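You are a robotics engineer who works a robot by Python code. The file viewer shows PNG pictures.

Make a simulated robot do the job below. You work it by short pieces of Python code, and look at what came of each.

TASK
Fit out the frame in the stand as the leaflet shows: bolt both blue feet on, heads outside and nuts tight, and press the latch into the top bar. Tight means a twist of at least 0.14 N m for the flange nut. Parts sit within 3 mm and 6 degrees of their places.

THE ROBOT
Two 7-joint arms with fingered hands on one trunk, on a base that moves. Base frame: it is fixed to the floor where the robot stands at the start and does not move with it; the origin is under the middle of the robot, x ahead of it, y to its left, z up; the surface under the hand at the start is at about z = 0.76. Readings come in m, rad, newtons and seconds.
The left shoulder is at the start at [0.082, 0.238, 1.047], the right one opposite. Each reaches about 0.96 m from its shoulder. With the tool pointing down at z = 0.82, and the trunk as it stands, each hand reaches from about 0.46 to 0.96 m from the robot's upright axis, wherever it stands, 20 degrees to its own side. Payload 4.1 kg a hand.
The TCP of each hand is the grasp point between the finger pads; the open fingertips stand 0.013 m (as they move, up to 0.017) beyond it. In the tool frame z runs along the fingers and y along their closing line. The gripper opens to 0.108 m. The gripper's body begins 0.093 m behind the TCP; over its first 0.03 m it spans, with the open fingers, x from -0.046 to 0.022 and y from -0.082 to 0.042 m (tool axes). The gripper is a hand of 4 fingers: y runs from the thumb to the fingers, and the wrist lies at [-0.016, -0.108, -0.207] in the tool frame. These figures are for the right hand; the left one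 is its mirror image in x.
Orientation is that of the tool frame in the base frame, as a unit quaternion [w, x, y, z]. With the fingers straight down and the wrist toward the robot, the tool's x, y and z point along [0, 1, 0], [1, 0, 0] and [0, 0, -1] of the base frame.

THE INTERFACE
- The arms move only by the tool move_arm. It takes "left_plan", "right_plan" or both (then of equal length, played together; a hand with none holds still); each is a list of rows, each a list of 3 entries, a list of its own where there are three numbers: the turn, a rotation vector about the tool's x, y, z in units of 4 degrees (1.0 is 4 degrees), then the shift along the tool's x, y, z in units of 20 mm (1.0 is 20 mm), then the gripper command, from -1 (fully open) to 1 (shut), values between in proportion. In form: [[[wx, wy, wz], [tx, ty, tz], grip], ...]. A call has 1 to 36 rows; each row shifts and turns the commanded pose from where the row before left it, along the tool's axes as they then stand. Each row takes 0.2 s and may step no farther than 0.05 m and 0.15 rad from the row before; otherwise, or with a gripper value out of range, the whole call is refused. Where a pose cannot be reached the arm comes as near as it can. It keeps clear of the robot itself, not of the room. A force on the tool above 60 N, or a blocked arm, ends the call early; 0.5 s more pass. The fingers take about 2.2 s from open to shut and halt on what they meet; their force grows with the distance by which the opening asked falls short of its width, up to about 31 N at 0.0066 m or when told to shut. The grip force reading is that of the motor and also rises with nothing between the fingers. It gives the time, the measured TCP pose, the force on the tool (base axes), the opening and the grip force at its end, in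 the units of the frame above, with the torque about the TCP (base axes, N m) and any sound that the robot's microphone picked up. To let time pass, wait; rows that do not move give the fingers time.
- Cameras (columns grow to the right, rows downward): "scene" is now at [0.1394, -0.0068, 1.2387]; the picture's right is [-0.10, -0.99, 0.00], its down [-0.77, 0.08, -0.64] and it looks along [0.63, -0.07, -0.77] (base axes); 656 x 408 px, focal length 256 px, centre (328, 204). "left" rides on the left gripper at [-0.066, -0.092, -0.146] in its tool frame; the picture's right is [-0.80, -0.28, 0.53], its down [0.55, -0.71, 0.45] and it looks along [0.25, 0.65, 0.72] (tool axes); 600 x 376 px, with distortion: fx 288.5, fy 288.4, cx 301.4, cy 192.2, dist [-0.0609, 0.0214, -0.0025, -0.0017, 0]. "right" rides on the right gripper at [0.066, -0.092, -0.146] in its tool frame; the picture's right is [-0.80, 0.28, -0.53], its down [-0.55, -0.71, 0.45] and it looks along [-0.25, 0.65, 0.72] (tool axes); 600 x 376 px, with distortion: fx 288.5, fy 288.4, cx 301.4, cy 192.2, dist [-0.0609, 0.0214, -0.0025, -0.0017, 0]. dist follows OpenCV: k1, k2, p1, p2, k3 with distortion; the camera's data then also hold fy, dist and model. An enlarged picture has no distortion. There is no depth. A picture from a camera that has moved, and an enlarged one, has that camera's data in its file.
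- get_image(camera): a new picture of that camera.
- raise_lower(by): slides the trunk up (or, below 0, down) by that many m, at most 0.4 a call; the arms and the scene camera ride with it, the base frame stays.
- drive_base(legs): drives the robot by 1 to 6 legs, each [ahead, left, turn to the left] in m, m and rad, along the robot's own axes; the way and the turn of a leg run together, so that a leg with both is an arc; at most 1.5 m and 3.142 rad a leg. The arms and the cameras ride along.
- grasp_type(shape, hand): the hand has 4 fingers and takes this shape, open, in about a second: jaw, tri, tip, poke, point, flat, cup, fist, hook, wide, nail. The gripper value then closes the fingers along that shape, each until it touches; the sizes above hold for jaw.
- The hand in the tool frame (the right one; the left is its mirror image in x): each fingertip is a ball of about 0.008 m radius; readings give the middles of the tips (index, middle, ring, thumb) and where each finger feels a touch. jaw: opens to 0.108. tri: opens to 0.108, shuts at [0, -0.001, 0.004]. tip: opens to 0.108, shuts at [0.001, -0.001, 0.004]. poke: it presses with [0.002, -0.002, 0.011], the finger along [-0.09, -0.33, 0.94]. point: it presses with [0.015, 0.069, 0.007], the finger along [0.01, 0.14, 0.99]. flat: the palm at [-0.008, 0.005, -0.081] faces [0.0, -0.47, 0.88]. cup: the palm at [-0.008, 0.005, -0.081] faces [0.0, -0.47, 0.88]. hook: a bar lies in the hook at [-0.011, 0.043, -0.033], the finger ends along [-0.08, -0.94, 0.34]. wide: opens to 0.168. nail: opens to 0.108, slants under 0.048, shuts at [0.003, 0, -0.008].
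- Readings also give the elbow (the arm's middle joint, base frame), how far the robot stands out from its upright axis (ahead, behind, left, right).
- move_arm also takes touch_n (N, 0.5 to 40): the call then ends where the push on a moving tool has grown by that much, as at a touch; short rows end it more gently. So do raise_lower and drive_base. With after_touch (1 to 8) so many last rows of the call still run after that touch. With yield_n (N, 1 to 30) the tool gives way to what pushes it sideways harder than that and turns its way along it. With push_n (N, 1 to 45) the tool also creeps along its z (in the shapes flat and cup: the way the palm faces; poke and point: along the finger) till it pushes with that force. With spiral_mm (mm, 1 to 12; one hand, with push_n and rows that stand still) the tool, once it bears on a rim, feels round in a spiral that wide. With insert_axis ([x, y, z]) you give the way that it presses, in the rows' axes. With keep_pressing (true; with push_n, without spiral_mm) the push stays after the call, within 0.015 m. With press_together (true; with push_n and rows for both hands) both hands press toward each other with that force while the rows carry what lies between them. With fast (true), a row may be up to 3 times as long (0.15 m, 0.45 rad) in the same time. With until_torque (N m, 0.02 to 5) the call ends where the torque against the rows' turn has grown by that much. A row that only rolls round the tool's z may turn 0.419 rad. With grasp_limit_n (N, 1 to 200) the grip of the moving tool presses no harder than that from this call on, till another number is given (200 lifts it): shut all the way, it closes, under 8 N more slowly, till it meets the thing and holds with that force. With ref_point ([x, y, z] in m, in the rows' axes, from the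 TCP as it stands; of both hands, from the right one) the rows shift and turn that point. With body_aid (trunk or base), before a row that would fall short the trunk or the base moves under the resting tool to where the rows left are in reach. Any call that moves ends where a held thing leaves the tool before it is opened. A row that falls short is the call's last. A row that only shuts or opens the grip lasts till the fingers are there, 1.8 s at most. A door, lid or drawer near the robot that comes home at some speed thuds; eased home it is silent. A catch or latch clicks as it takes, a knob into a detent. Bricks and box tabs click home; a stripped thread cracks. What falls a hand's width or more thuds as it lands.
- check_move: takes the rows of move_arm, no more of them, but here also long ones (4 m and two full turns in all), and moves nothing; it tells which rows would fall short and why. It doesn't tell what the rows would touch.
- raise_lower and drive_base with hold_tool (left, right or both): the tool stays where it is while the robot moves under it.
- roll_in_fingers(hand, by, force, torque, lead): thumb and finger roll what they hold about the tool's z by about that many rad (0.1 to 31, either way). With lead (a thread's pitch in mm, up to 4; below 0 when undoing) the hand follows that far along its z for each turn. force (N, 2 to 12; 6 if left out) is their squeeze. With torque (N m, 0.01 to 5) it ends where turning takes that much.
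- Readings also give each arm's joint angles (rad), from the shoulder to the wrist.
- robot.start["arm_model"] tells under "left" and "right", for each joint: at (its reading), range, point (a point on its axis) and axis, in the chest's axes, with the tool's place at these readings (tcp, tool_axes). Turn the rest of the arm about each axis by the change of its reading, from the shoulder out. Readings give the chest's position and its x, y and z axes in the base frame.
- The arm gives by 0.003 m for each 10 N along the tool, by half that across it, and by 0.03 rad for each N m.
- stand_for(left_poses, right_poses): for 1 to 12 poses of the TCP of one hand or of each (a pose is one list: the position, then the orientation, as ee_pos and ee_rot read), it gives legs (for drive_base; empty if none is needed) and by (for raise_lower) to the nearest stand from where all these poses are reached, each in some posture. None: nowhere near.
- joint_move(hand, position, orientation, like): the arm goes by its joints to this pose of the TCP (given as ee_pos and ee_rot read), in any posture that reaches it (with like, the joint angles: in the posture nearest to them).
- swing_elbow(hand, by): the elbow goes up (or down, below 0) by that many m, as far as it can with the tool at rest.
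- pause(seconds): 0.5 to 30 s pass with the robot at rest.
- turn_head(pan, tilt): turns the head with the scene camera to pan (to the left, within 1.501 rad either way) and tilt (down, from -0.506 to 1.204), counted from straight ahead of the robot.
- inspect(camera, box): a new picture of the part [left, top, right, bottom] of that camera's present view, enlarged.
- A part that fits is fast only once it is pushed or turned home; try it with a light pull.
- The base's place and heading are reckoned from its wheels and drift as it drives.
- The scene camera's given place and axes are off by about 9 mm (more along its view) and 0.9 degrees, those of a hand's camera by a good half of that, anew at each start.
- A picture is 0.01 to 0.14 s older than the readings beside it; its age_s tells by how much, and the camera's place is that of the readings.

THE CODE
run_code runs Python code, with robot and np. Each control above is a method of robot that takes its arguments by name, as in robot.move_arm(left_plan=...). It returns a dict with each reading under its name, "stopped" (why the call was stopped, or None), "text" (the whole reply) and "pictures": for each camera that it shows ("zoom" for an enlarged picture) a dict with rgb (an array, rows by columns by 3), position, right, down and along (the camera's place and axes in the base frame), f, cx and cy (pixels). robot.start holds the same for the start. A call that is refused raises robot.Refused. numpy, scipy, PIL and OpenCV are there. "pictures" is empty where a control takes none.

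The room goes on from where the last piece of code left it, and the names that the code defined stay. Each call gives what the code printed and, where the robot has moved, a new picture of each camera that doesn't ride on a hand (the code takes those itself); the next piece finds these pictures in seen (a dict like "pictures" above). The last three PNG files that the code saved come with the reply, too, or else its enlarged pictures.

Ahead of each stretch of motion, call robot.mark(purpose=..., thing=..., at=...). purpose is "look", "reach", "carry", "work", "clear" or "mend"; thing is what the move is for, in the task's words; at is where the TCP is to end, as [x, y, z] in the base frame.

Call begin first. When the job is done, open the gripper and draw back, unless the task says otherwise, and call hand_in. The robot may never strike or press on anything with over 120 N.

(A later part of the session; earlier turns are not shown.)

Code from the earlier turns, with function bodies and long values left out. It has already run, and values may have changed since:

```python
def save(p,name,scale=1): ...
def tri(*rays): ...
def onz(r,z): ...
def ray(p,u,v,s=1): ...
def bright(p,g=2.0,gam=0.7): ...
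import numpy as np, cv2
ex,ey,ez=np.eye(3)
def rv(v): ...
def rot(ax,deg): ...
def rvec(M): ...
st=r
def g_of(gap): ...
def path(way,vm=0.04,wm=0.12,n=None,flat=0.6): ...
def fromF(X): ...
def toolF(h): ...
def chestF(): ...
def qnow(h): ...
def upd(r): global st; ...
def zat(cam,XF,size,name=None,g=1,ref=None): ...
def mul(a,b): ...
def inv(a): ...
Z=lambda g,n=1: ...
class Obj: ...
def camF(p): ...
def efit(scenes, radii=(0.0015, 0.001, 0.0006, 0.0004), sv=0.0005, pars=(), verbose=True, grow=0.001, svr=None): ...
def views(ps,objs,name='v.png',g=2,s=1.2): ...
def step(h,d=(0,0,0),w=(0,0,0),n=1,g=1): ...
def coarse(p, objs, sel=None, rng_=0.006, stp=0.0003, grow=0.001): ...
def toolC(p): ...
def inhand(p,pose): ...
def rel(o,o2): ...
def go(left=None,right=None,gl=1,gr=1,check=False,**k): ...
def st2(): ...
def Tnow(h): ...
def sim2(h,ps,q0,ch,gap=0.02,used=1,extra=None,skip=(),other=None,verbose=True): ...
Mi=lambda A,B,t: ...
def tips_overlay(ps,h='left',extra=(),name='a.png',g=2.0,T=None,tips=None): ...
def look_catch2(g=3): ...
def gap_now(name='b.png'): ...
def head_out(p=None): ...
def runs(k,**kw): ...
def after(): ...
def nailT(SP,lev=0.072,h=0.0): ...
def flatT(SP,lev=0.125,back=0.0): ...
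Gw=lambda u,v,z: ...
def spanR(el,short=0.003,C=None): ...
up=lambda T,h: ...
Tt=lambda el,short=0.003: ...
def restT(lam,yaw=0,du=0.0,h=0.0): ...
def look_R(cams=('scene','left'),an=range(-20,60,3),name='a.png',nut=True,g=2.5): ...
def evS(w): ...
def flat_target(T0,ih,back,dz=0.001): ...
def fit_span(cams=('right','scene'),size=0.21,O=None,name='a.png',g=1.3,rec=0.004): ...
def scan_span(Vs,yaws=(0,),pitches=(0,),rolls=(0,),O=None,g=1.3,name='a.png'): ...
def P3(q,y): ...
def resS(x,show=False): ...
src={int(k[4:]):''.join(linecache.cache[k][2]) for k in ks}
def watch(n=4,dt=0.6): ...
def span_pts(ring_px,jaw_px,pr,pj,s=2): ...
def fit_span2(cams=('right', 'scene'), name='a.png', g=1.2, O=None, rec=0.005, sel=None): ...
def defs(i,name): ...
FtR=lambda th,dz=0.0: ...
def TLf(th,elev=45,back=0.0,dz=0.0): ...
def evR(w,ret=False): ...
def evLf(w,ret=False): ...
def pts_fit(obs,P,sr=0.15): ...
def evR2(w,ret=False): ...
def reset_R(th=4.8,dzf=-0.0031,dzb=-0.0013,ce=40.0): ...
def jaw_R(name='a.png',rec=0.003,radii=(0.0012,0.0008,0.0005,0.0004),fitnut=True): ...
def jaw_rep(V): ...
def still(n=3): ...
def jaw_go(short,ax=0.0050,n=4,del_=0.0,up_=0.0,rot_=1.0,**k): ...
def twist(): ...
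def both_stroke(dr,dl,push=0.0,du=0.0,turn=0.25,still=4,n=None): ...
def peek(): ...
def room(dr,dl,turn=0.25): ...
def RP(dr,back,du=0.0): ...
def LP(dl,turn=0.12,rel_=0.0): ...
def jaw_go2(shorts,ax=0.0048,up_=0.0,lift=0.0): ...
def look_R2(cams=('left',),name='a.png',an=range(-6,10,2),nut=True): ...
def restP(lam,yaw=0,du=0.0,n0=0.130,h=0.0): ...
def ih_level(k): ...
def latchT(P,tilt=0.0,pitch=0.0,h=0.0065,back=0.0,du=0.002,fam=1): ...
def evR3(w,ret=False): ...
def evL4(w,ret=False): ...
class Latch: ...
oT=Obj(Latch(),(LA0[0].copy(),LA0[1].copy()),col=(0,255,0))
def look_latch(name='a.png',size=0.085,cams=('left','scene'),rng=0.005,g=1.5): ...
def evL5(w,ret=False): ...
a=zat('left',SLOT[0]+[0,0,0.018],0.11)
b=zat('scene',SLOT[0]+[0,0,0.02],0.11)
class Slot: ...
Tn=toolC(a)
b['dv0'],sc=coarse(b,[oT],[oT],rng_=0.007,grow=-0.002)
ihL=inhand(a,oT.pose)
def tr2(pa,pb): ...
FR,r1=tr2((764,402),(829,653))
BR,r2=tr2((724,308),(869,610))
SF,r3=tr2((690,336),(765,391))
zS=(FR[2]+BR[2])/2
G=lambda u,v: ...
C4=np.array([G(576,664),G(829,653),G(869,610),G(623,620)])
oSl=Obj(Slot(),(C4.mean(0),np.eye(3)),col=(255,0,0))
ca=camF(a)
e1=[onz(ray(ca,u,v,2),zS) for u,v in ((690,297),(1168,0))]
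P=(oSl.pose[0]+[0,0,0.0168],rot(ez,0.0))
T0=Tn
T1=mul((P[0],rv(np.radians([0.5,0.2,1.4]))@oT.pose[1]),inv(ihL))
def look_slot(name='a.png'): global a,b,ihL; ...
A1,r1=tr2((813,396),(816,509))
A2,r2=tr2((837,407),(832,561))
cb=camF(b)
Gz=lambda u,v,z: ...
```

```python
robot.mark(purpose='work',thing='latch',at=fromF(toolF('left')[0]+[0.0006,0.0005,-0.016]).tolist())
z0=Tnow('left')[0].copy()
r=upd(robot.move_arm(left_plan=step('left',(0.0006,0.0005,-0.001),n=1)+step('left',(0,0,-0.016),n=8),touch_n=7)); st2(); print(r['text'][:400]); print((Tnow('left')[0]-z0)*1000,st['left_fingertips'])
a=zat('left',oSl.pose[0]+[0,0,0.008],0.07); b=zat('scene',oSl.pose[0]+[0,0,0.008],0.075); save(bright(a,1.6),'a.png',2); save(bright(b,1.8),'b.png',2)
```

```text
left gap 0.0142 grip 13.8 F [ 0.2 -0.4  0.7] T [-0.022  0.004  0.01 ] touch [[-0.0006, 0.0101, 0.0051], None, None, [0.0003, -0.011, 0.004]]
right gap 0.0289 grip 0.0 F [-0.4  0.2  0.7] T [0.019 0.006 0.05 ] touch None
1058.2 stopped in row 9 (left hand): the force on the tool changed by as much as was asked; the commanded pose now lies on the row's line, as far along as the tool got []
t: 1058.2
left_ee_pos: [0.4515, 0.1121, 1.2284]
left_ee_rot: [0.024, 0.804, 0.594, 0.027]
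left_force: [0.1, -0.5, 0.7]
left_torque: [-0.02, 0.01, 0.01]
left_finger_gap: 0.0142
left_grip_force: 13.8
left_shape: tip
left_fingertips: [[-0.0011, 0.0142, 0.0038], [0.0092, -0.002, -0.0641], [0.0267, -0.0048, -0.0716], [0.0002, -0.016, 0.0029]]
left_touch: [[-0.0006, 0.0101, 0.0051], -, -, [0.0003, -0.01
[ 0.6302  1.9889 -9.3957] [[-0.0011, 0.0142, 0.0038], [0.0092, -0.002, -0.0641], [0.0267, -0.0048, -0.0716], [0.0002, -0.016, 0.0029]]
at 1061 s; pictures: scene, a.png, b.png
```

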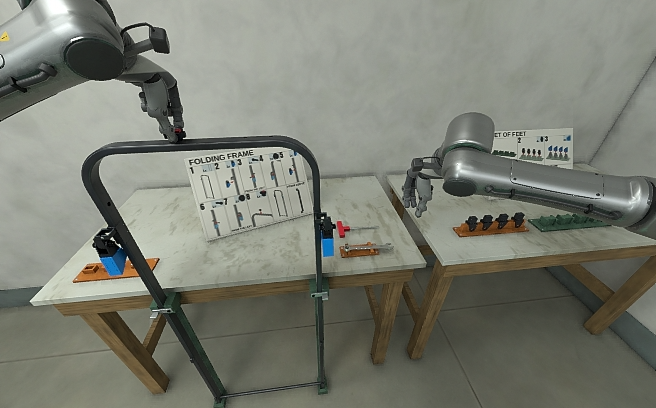

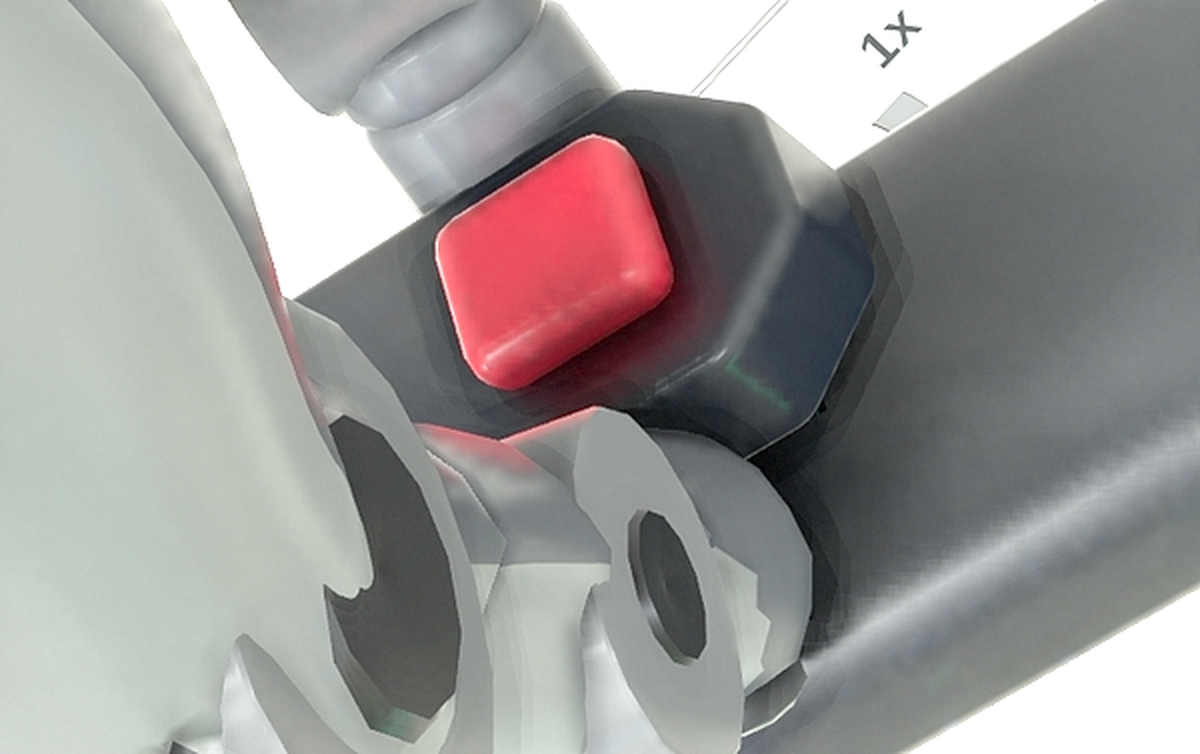

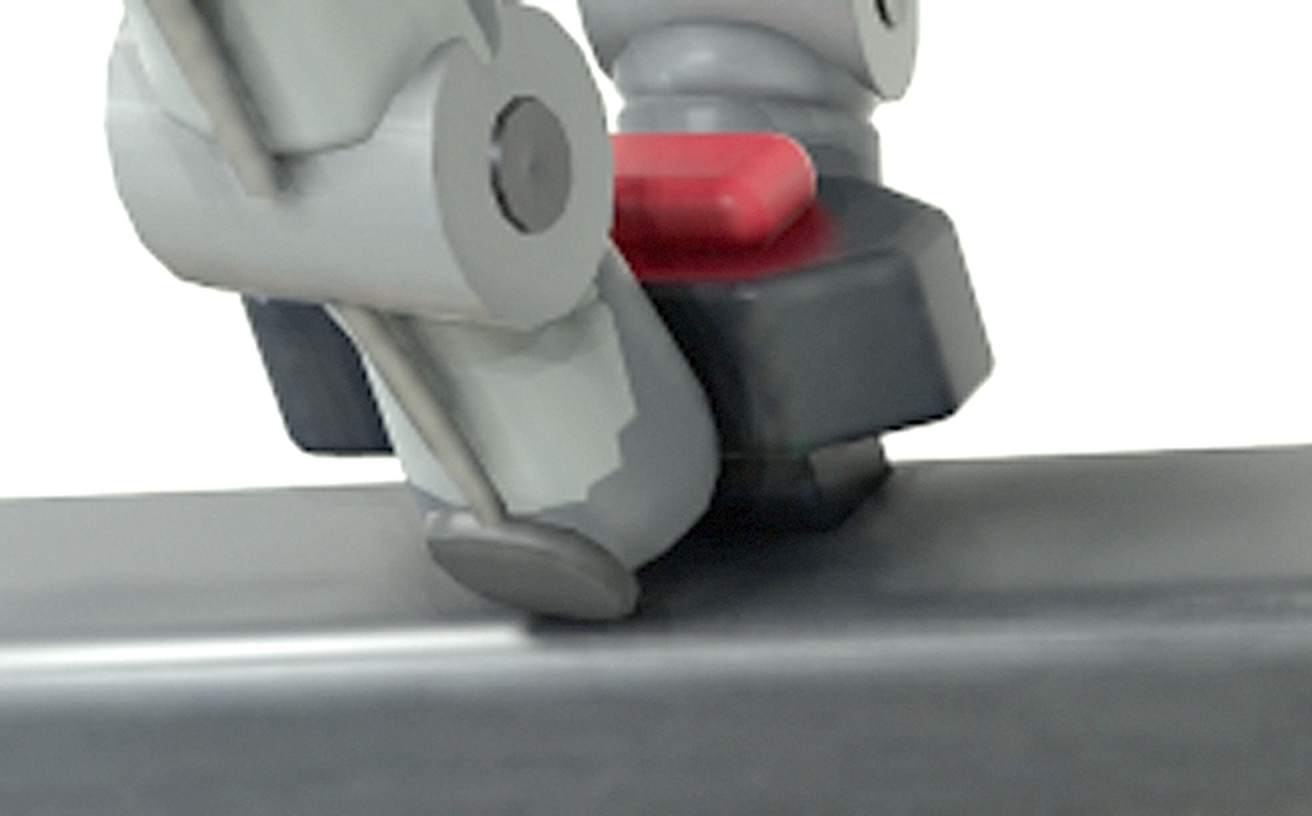

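```python
T0=Tnow('left'); S_=oSl.pose[0].copy(); ch=chestF()
Mp=rot(ey,-11)@T0[1]; pk=np.array([-0.002,-0.002,0.011]); fd=Mp@np.array([0.09,-0.33,0.94]); print('finger',fd.round(2))
Pp=S_+[0,0.007,0.0055+0.0107+0.017]; T1=(Pp-Mp@pk,Mp); print((T1[0]-T0[0])*1000)
ps=[(T0[0]+[0,0,0.0005],T0[1]),(T0[0]+[0,0,0.001],T0[1])]+path([(T0[0]+[0,0,0.001],T0[1]),(T0[0]+[0,0.001,0.02],Mi(T0[1],Mp,0.3)),T1],n=5)
sim2('left',ps,qnow('left'),ch,0.032,1,None,())
robot.mark(purpose='reach',thing='latch',at=fromF(T1[0]-[0,0,0.017]).tolist())
r=go(left=(T0,ps),gl=[g_of(0.024),g_of(0.031)]+[g_of(0.034)]*5); st2()
b0=zat('scene',S_+[0,0,0.008],0.075); save(bright(b0,1.8),'c.png',2)
if not r['stopped']: r=upd(robot.grasp_type(shape='poke',hand='left')); st2(); print(st['left_fingertips'])
a=zat('left',S_+[0,0,0.022],0.09); b=zat('scene',S_+[0,0,0.022],0.11); save(bright(a,1.5),'a.png',2); save(bright(b,1.6),'b.png',2)
```

```text
finger [-0.08  0.1  -0.99]
[-0.0362  8.0456 27.4396]
left n 7 err 0.0002 margin 0.31 arm (0.139, 'bar', 0) hand (-0.002, 'bar', 0) obj (9.0, '', 0) body 0.281 mutual 9.000 maxdq 0.04 q end [ 1.43  1.18 -0.75  2.06  1.1  -1.62  1.11]
left gap 0.0358 grip 0.1 F [-0.2  0.3  0. ] T [ 0.008 -0.06   0.03 ] touch None
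right gap 0.0289 grip 0.0 F [-0.5 -0.3 -0.2] T [ 0.023  0.028 -0.02 ] touch None
1066.8 None []
left gap 0.0 grip 0.1 F [-0.4  0.9  0.2] T [-0.003  0.01   0.03 ] touch None
right gap 0.0289 grip 0.1 F [-0.1 -0.   0.5] T [ 0.041  0.002 -0.01 ] touch None
1068.4 None []
[[0.0031, 0.0417, 0.0067], [0.009, -0.0036, -0.0464], [0.027, -0.0065, -0.0566], [-0.008, 0.0283, -0.0134]]
at 1068 s; pictures: scene, c.png, a.png, b.png
```

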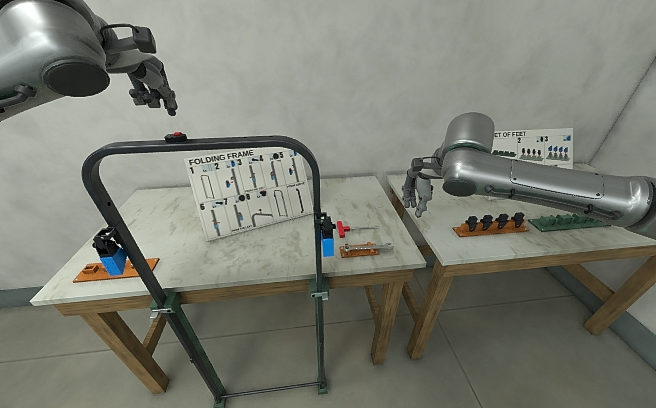

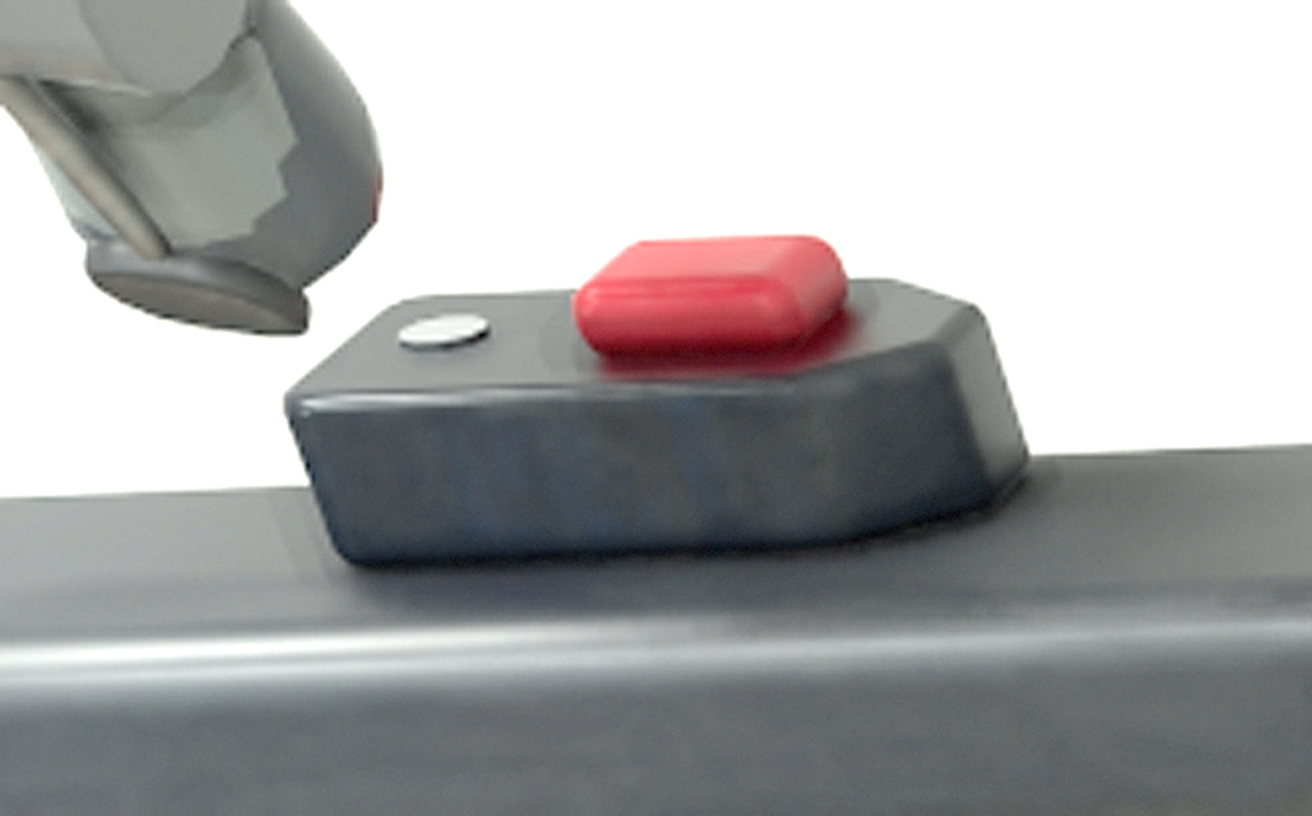

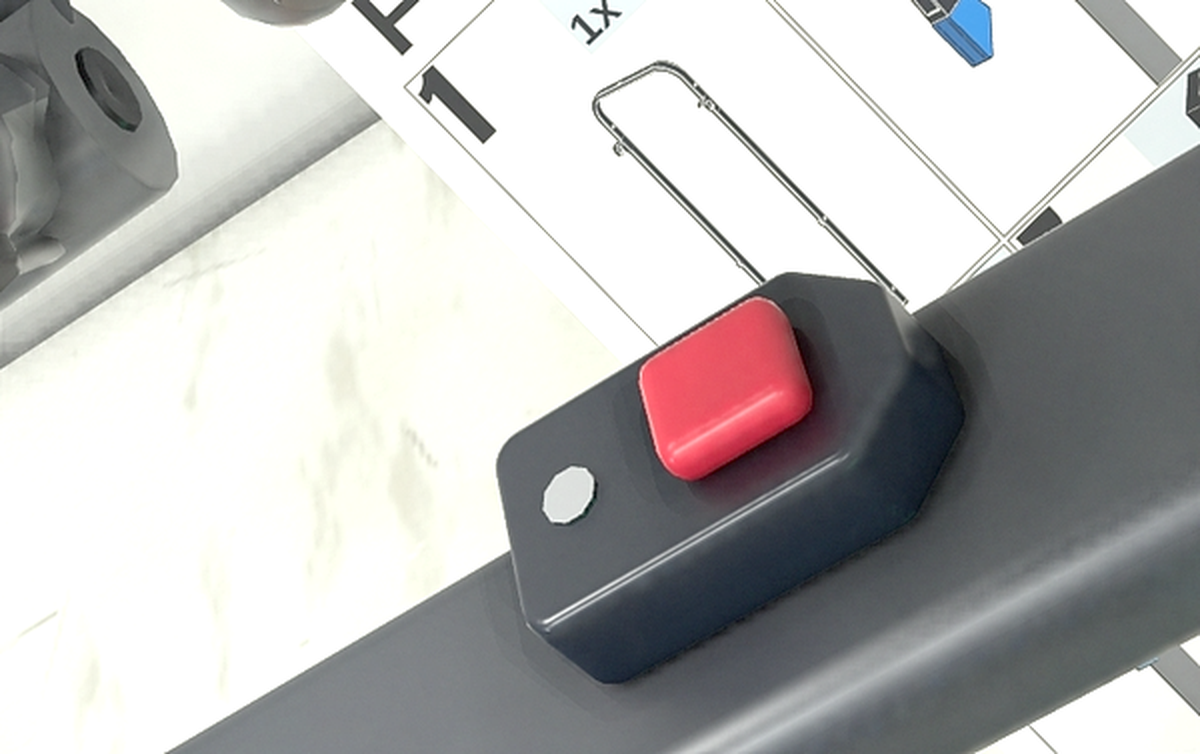

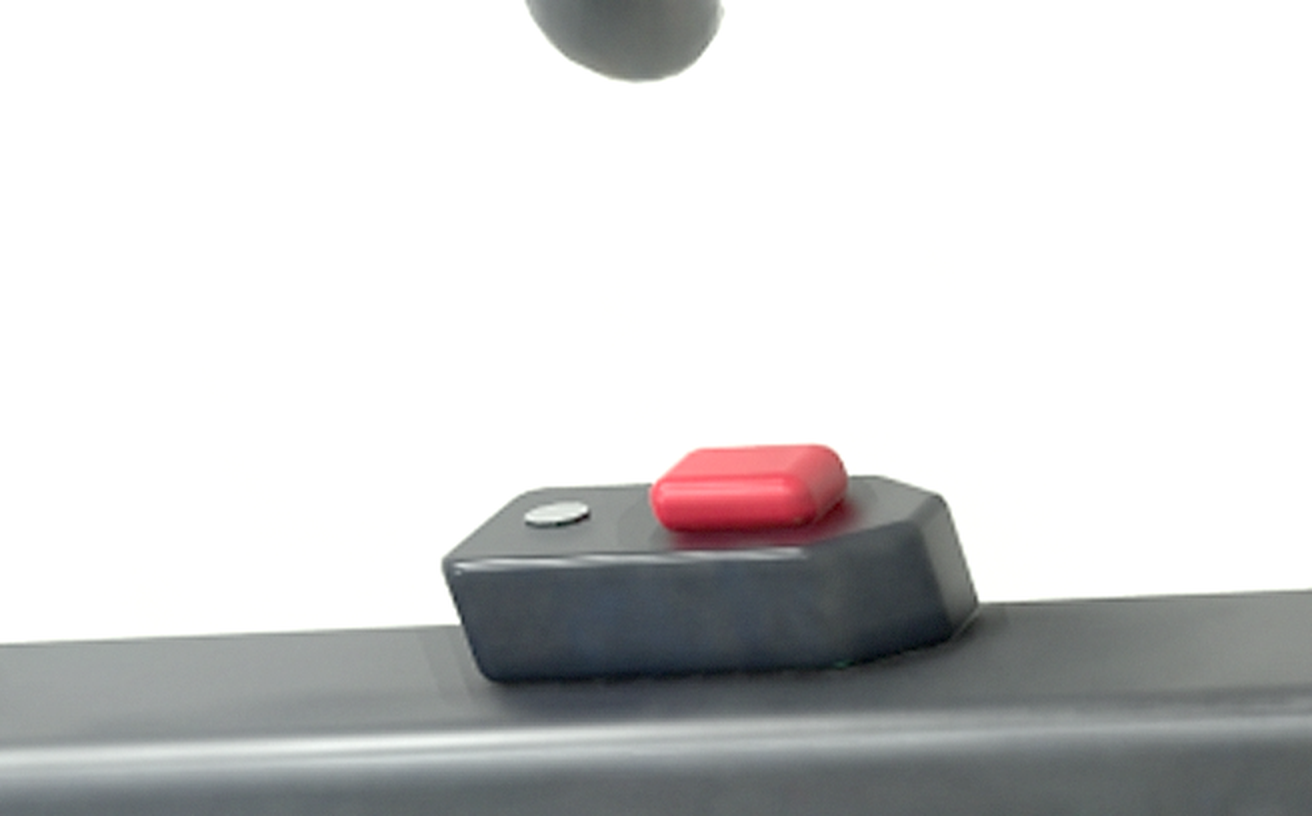

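```python
r=upd(robot.move_arm(left_plan=step('left',(0,0,-0.008),n=6,g=1)+Z(1,2))); st2(); print(st['left_fingertips']); print(r['text'][-900:])
a=zat('left',S_+[0,0,0.018],0.08); b=zat('scene',S_+[0,0,0.018],0.09); tips_overlay([a,b],'left',g=1.5)
oT.pose=(S_.copy(),np.eye(3)); oT.sp=0.002; oT.sr=0.03; Latch.stem=False; a['sv']=0.0001; a['dv0']=np.zeros(3); b['sv']=0.003; b['dv0']=look_slot.dv
d,sc=coarse(a,[oT],[oT],rng_=0.005,grow=-0.002); oT.pose=(S_+d,np.eye(3)); b['dv0'],sc=coarse(b,[oT],[oT],rng_=0.005,grow=-0.002)
efit([([a,b],[oT])],grow=-0.002,radii=(0.001,0.0006,0.0004)); views([a,b],[oT],'b.png',g=1.6,s=1.1); Tn=toolC(a); print('index tip rel latch',((Tn[0]+Tn[1]@np.array(st['left_fingertips'][0])-oT.pose[0])*1000).round(1)); LATCH_BEFORE=oT.pose[0]+b['dv']; b_before=zat('scene',S_+[0,0,0.008],0.075)
```

```text
left gap 0.0 grip 0.1 F [ 0.  -0.1  0.4] T [-0.01  -0.003  0.01 ] touch None
right gap 0.0289 grip 0.1 F [-1.2  0.3  0.7] T [-0.006  0.019 -0.01 ] touch None
1070.2 None []
[[-0.0018, -0.0005, 0.0033], [0.0096, -0.0038, -0.0498], [0.0275, -0.0074, -0.0589], [-0.0065, -0.0031, -0.0439]]
.628, 1.129]
left_elbow: [0.2424, 0.4698, 1.2432]
right_ee_pos: [0.2828, -0.3797, 1.0182]
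right_ee_rot: [-0.021, 0.803, 0.596, -0.015]
right_force: [-1.1, 0.6, 0.7]
right_mean force: [-0.23, 0.07, -0.34]
right_torque: [0.0, 0.02, -0.01]
right_finger_gap: 0.0289
right_grip_force: 0.1
right_shape: tri
right_fingertips: [[0.0103, 0.0204, 0.0042], [-0.0089, 0.0206, 0.0036], [-0.0269, -0.008, -0.0598], [-0.0007, -0.0232, 0.0033]]
right_joint angles: [1.14, 1.295, -0.99, 2.112, 1.103, -1.316, 1.108]
right_elbow: [-0.1181, -0.5263, 1.1879]
left joints allow a turn about the tool's z of: [3.665, -2.618]
trunk travel left (down, up): [-0.667, 0.273]
robot x, y, heading: [-0.2441, 0.0944, -0.309]
stands out: [0.711, 0.289, 0.582, 0.622]
chest position: [-0.2404, 0.091, 1.1596]
chest axes: [[0.9535, -0.3014, -0.0041], [0.3014, 0.9535, 0.0002], [0.0039, -0.0015, 1.0]]
head pan, tilt: [-0.101, 0.602]
Latch pos [0.0354 0.0386 1.2135] d [-0.19 -0.11  0.62] rot [-0.84 -0.33 -0.65] +- [0.26 0.34 0.4 ] n [68, 67]
views [[-0.0, -0.0, 0.0], [2.21, 0.08, -0.48]] {}
index tip rel latch [-0.2  6.3 30.4]
at 1070 s; pictures: scene, a.png, b.png
```

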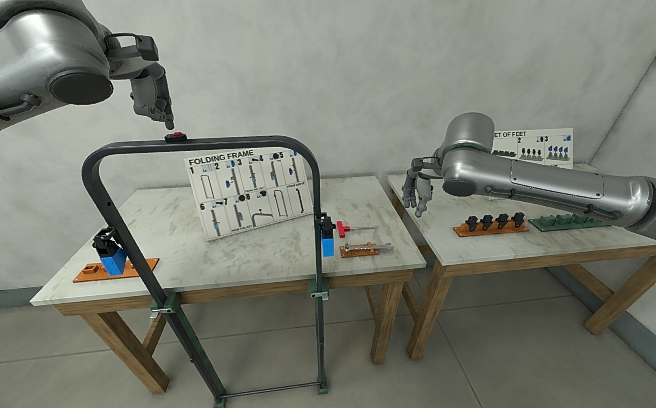

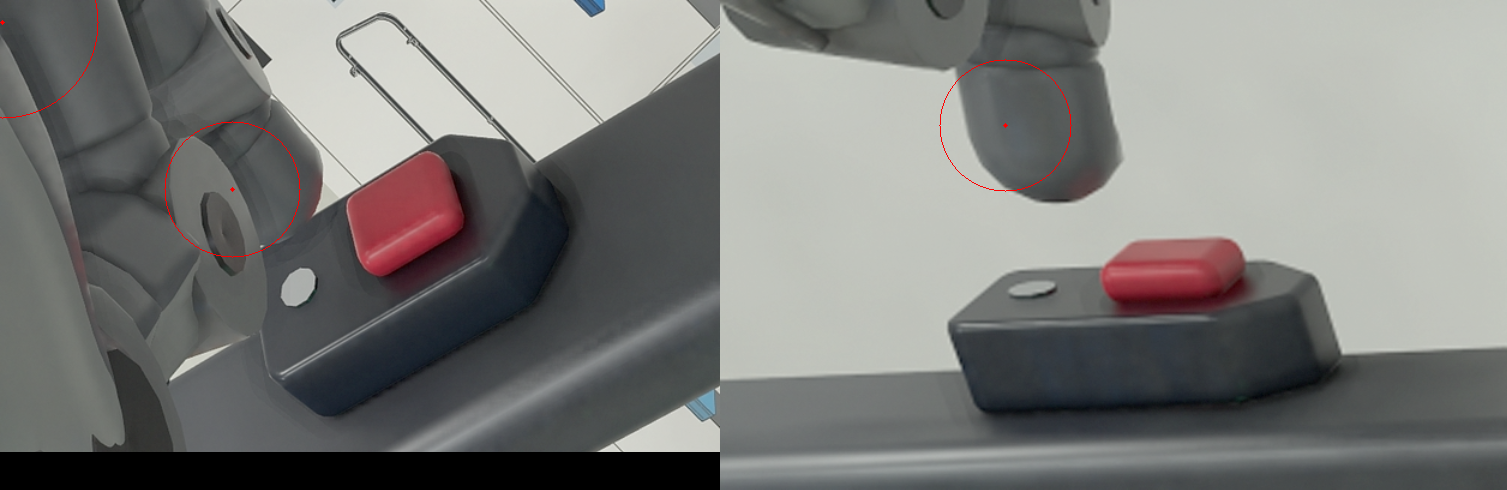

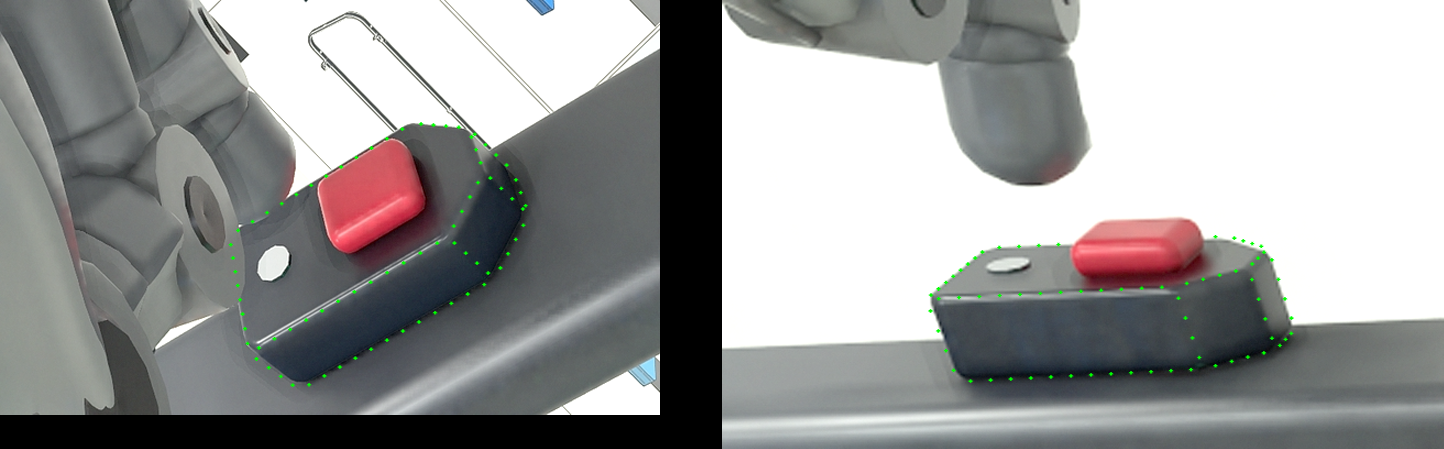

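```python
robot.mark(purpose='work',thing='latch',at=fromF(toolF('left')[0]+[0,0.0035,-0.013]).tolist())
z0=toolF('left')[0].copy()
r=upd(robot.move_arm(left_plan=step('left',(0,0.0035,-0.006),n=2,g=1)+step('left',(0,0,-0.018),n=12,g=1),touch_n=22)); st2(); print([l for l in r['text'].split('\n') if any(k in l.lower() for k in ('sound','heard','click','stopped'))],[k for k in r.keys() if 'sound' in k or 'hear' in k]); print((toolF('left')[0]-z0)*1000,st['left_fingertips'][0],st.get('left_touch'))
a=zat('left',S_+[0,0,0.012],0.08); b=zat('scene',S_+[0,0,0.008],0.075); save(bright(a,1.5),'a.png',2); save(bright(b,1.7),'b.png',2)
```

```text
left gap 0.0 grip 0.1 F [ 5.8 -1.1  4.2] T [-0.002 -0.063  0.01 ] touch [[-0.0043, 0.0034, 0.0104], None, None, None]
right gap 0.0289 grip 0.0 F [ 0.5  0.3 -0.6] T [-0.007 -0.044  0.   ] touch None
1073.7 stopped in row 14 (left hand): the force on the tool changed by as much as was asked; the commanded pose now lies on the row's line, as far along as the tool got []
['heard: snap', "stopped in row 14 (left hand): the force on the tool changed by as much as was asked; the commanded pose now lies on the row's line, as far along as the tool got"] ['heard']
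[ 1.3222  4.5839 -9.1   ] [-0.0018, -0.0005, 0.0033] [[-0.0043, 0.0034, 0.0104], None, None, None]
at 1074 s; pictures: scene, a.png, b.png
```

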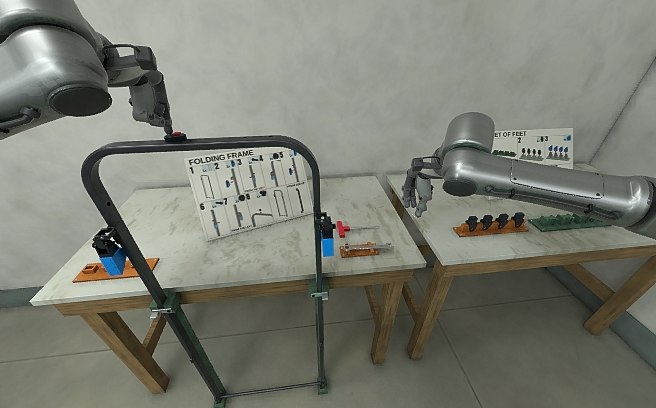

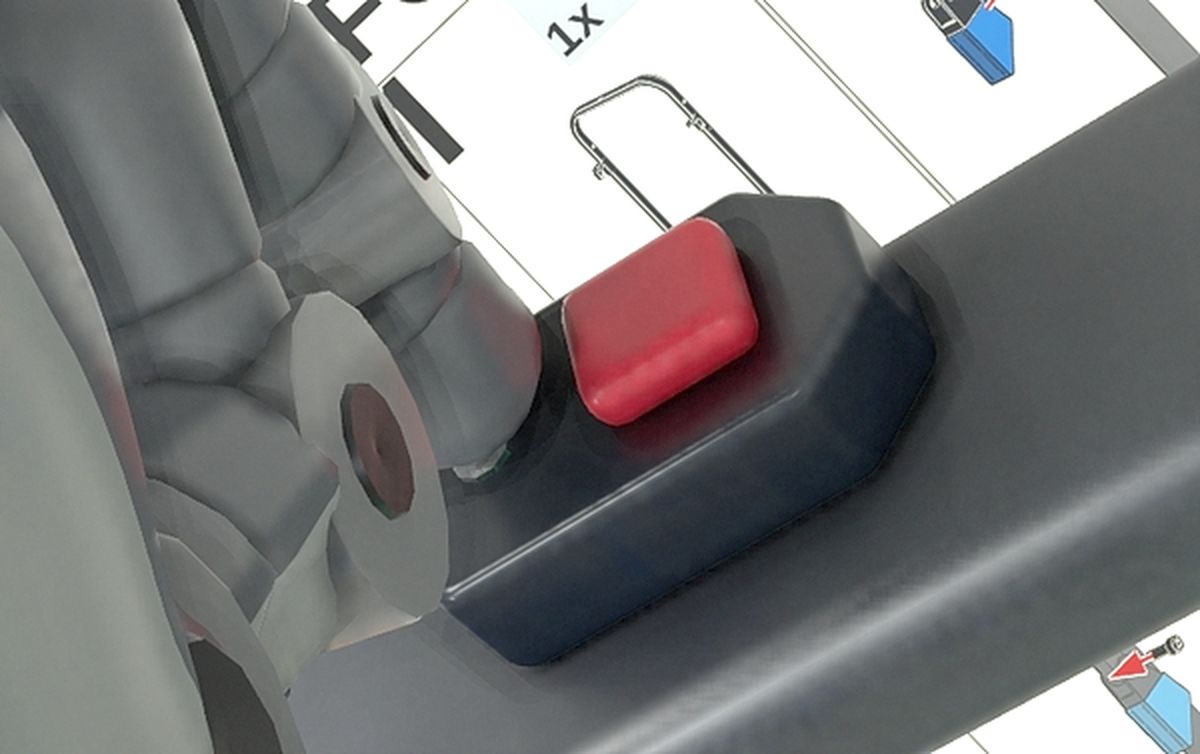

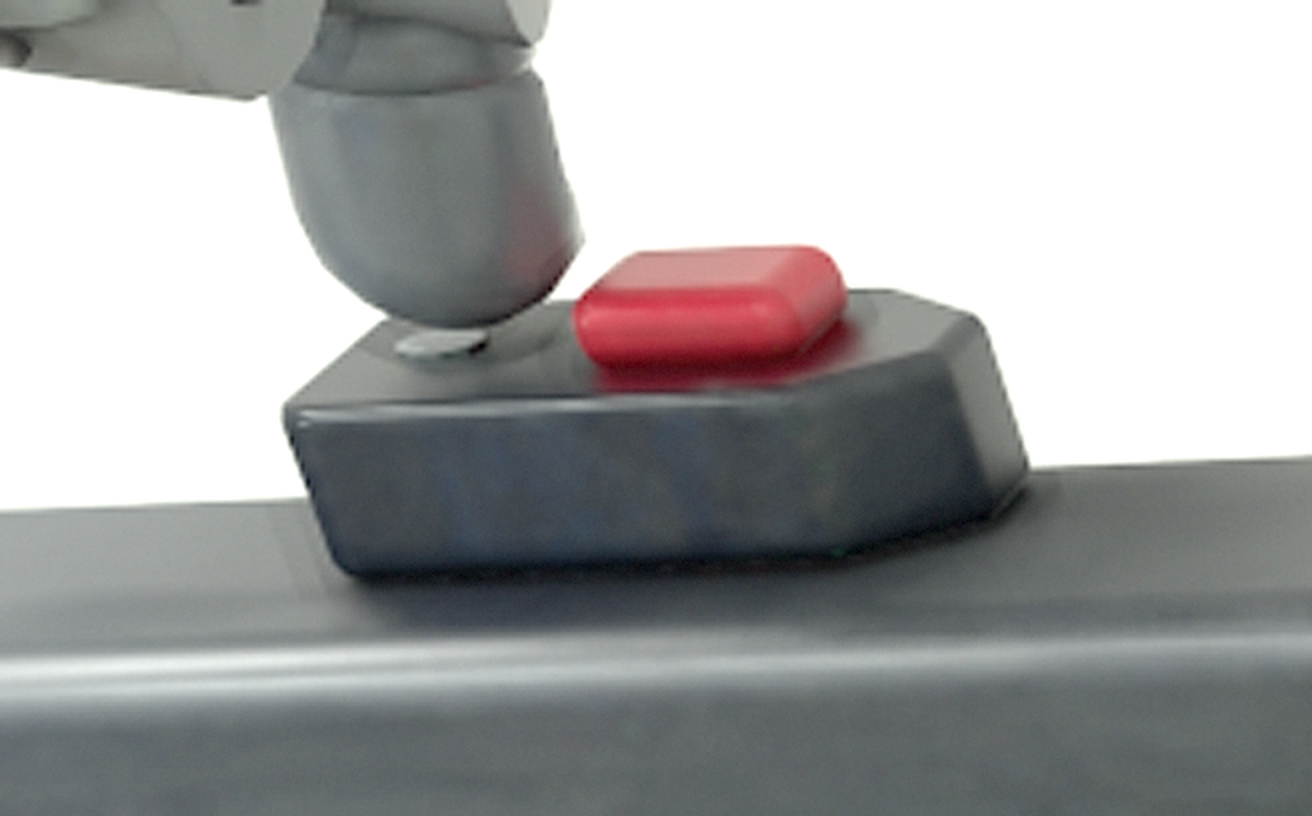

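```python
for i,s_ in src.items():
    if 'def nailT' in s_ and i<339: defs(i,'nailT')
    if 'def nut_target' in s_ and i<339: defs(i,'nut_target')
    if 'def hand_spheres' in s_ and i<339: print(i)
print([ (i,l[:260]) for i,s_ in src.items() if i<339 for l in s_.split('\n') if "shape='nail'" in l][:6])
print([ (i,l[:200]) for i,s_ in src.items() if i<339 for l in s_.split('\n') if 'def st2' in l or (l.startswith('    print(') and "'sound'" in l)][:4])
```

```text
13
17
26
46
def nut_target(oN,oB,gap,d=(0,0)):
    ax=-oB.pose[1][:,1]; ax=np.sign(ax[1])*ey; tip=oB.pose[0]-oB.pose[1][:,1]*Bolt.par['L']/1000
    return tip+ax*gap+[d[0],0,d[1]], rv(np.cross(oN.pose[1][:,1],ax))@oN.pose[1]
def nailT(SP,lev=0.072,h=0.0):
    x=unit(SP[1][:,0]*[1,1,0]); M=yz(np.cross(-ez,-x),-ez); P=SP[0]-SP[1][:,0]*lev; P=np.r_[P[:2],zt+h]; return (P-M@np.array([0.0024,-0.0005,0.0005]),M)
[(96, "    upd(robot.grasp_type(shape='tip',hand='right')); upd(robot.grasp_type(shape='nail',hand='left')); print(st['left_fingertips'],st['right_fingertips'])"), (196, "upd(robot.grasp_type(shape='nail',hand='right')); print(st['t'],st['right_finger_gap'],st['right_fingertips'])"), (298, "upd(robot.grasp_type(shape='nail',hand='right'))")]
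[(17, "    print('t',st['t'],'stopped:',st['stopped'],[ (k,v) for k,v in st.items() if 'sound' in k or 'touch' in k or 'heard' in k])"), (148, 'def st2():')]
at 1074 s; pictures: none, as the robot has not moved
```

```python
T0=Tnow('left'); Mn=rot(ey,-3)@np.c_[ey,ex,-ez]; Lc=np.array([0.0354,0.0386,1.2125])
TN=(Lc+[0,0.004,0.0055]-Mn@np.array([-0.0024,-0.0005,0.0005]),Mn); TNh=(TN[0]+[0,0,0.030],Mn); print((TNh[0]-T0[0])*1000)
robot.mark(purpose='reach',thing='latch',at=fromF(TN[0]).tolist())
r=go(left=(T0,path([T0,(T0[0]+[0,0,0.006],T0[1]),TNh],n=4)),gl=1); st2()
r=upd(robot.grasp_type(shape='nail',hand='left')); T1=toolF('left')
gs=[g_of(x) for x in (0.09,0.07,0.055,0.042,0.036,0.034,0.034,0.034,0.034,0.034)]; dz=np.array([0,0.001,0.002,0.003,0.005,0.008,0.013,0.019,0.024,0.026])
r=go(left=(T1,[(T1[0]-[0,0,z_],T1[1]) for z_ in dz]),gl=gs); st2(); print(st['left_fingertips'],Tnow('left')[0]-TN[0])
a=zat('left',Lc+[0,0,0.008],0.08); b=zat('scene',Lc+[0,0,0.010],0.09); save(bright(a,1.5),'a.png',2); save(bright(b,1.7),'b.png',2)
```

```text
[ 0.7731 -5.0653 12.4416]
left gap 0.0 grip 0.0 F [0.4 0.2 0.6] T [-0.032  0.001 -0.01 ] touch None
right gap 0.0289 grip 0.0 F [-0.  -0.3 -0.3] T [-0.005 -0.054 -0.03 ] touch None
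1074.8 None []
left gap 0.0333 grip 0.1 F [-0.2 -0.3  0.7] T [-0.015  0.016 -0.02 ] touch None
right gap 0.0289 grip 0.1 F [0.4 0.  0.1] T [ 0.025 -0.013 -0.02 ] touch None
1078.6 None []
[[-0.0004, 0.0243, -0.0074], [0.0103, -0.0043, -0.052], [0.0262, -0.0074, -0.06], [0.0008, -0.0258, -0.0084]] [-0.0019 -0.0013  0.0029]
at 1079 s; pictures: scene, a.png, b.png
```

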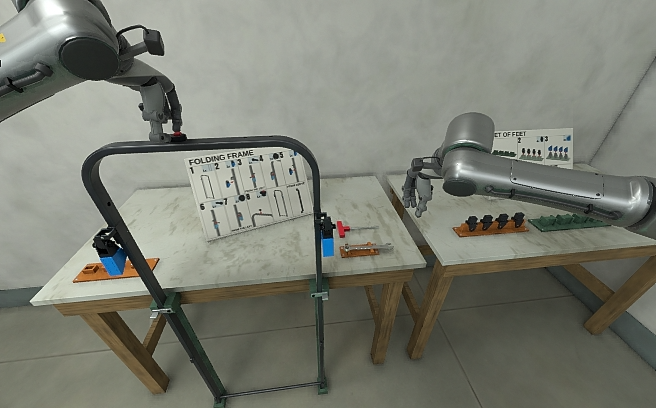

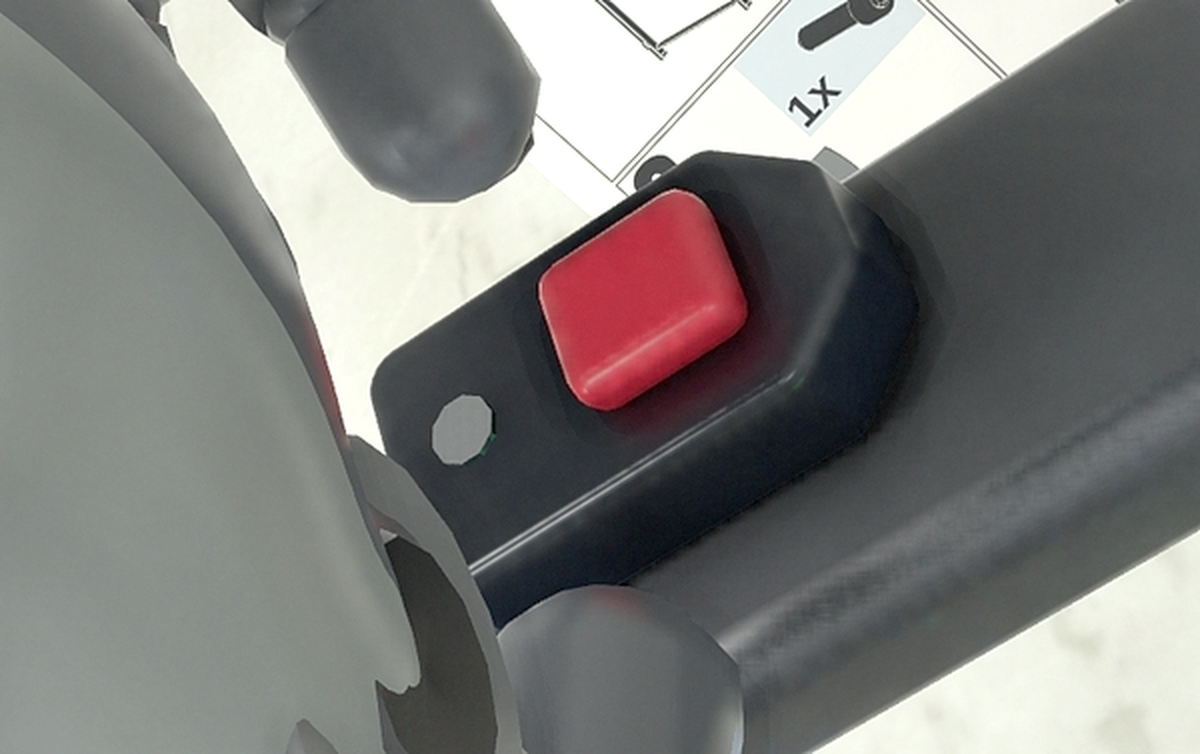

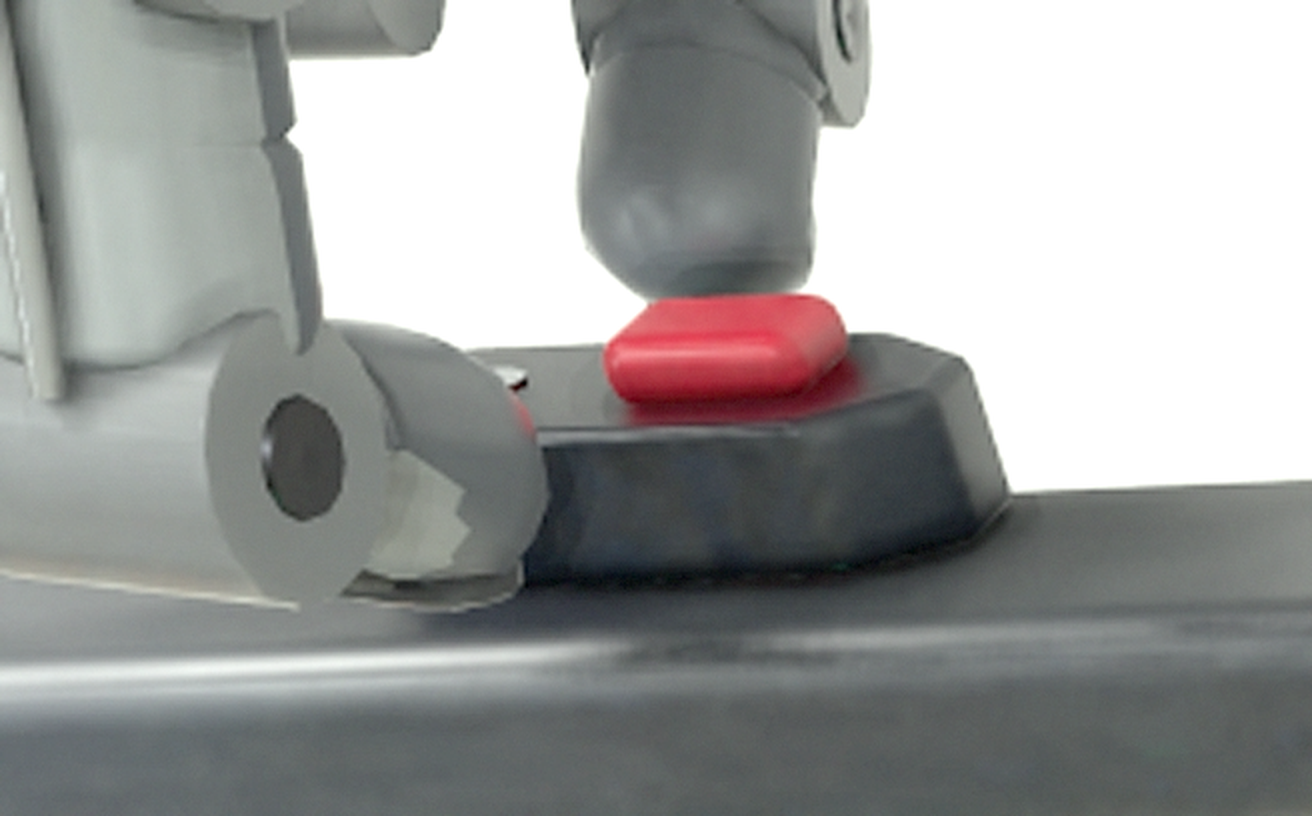

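```python
r=upd(robot.move_arm(left_plan=step('left',(0.002,0.001,-0.0055),n=3,g=g_of(0.030)),touch_n=2.5)); st2()
r=upd(robot.move_arm(left_plan=Z(1,2),grasp_limit_n=4)); st2(); print(st['left_fingertips'],st.get('left_mean force'))
b1=zat('scene',Lc+[0,0,0.008],0.075); z0=toolF('left')[0].copy()
robot.mark(purpose='work',thing='latch',at=fromF(z0+[0,0,0.003]).tolist())
r=upd(robot.move_arm(left_plan=step('left',(0,0,0.004),n=4,g=1)+Z(1,2),touch_n=3)); st2(); print((toolF('left')[0]-z0)*1000,st.get('left_mean force'),r.get('heard'))
b2=zat('scene',Lc+[0,0,0.008],0.075); save(bright(b1,1.7),'a.png',2); save(bright(b2,1.7),'b.png',2)
```

```text
left gap 0.0316 grip 0.1 F [-0.4  1.  -0.8] T [-0.029 -0.009 -0.02 ] touch None
right gap 0.0289 grip 0.1 F [-0.4 -0.   0. ] T [-0.032  0.001 -0.02 ] touch None
1079.7 None []
left gap 0.0161 grip 3.3 F [ 0.4  0.7 -0.6] T [ 0.028 -0.023  0.01 ] touch [[-0.0029, 0.0107, -0.0081], None, None, [-0.001, -0.0105, -0.0096]]
right gap 0.0289 grip 0.0 F [0.  0.2 0.6] T [-0.009  0.029  0.01 ] touch None
1081.4 None []
[[-0.0014, 0.0159, -0.0071], [0.0083, -0.0036, -0.0576], [0.027, -0.006, -0.0672], [-0.0013, -0.0155, -0.008]] [-0.33, 0.18, 0.44]
left gap 0.0153 grip 3.9 F [-1.   1.2 -0.6] T [-0.01  -0.003  0.03 ] touch [[-0.0008, 0.0101, -0.0066], None, None, [-0.0011, -0.0097, -0.0083]]
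right gap 0.0289 grip 0.1 F [-0.   0.1  0.3] T [-0.009  0.029 -0.01 ] touch None
1083.0 stopped in row 4 (left hand): the force on the tool changed by as much as was asked; the commanded pose now lies on the row's line, as far along as the tool got []
[1.1106 0.1291 0.9   ] None None
at 1083 s; pictures: scene, a.png, b.png
```

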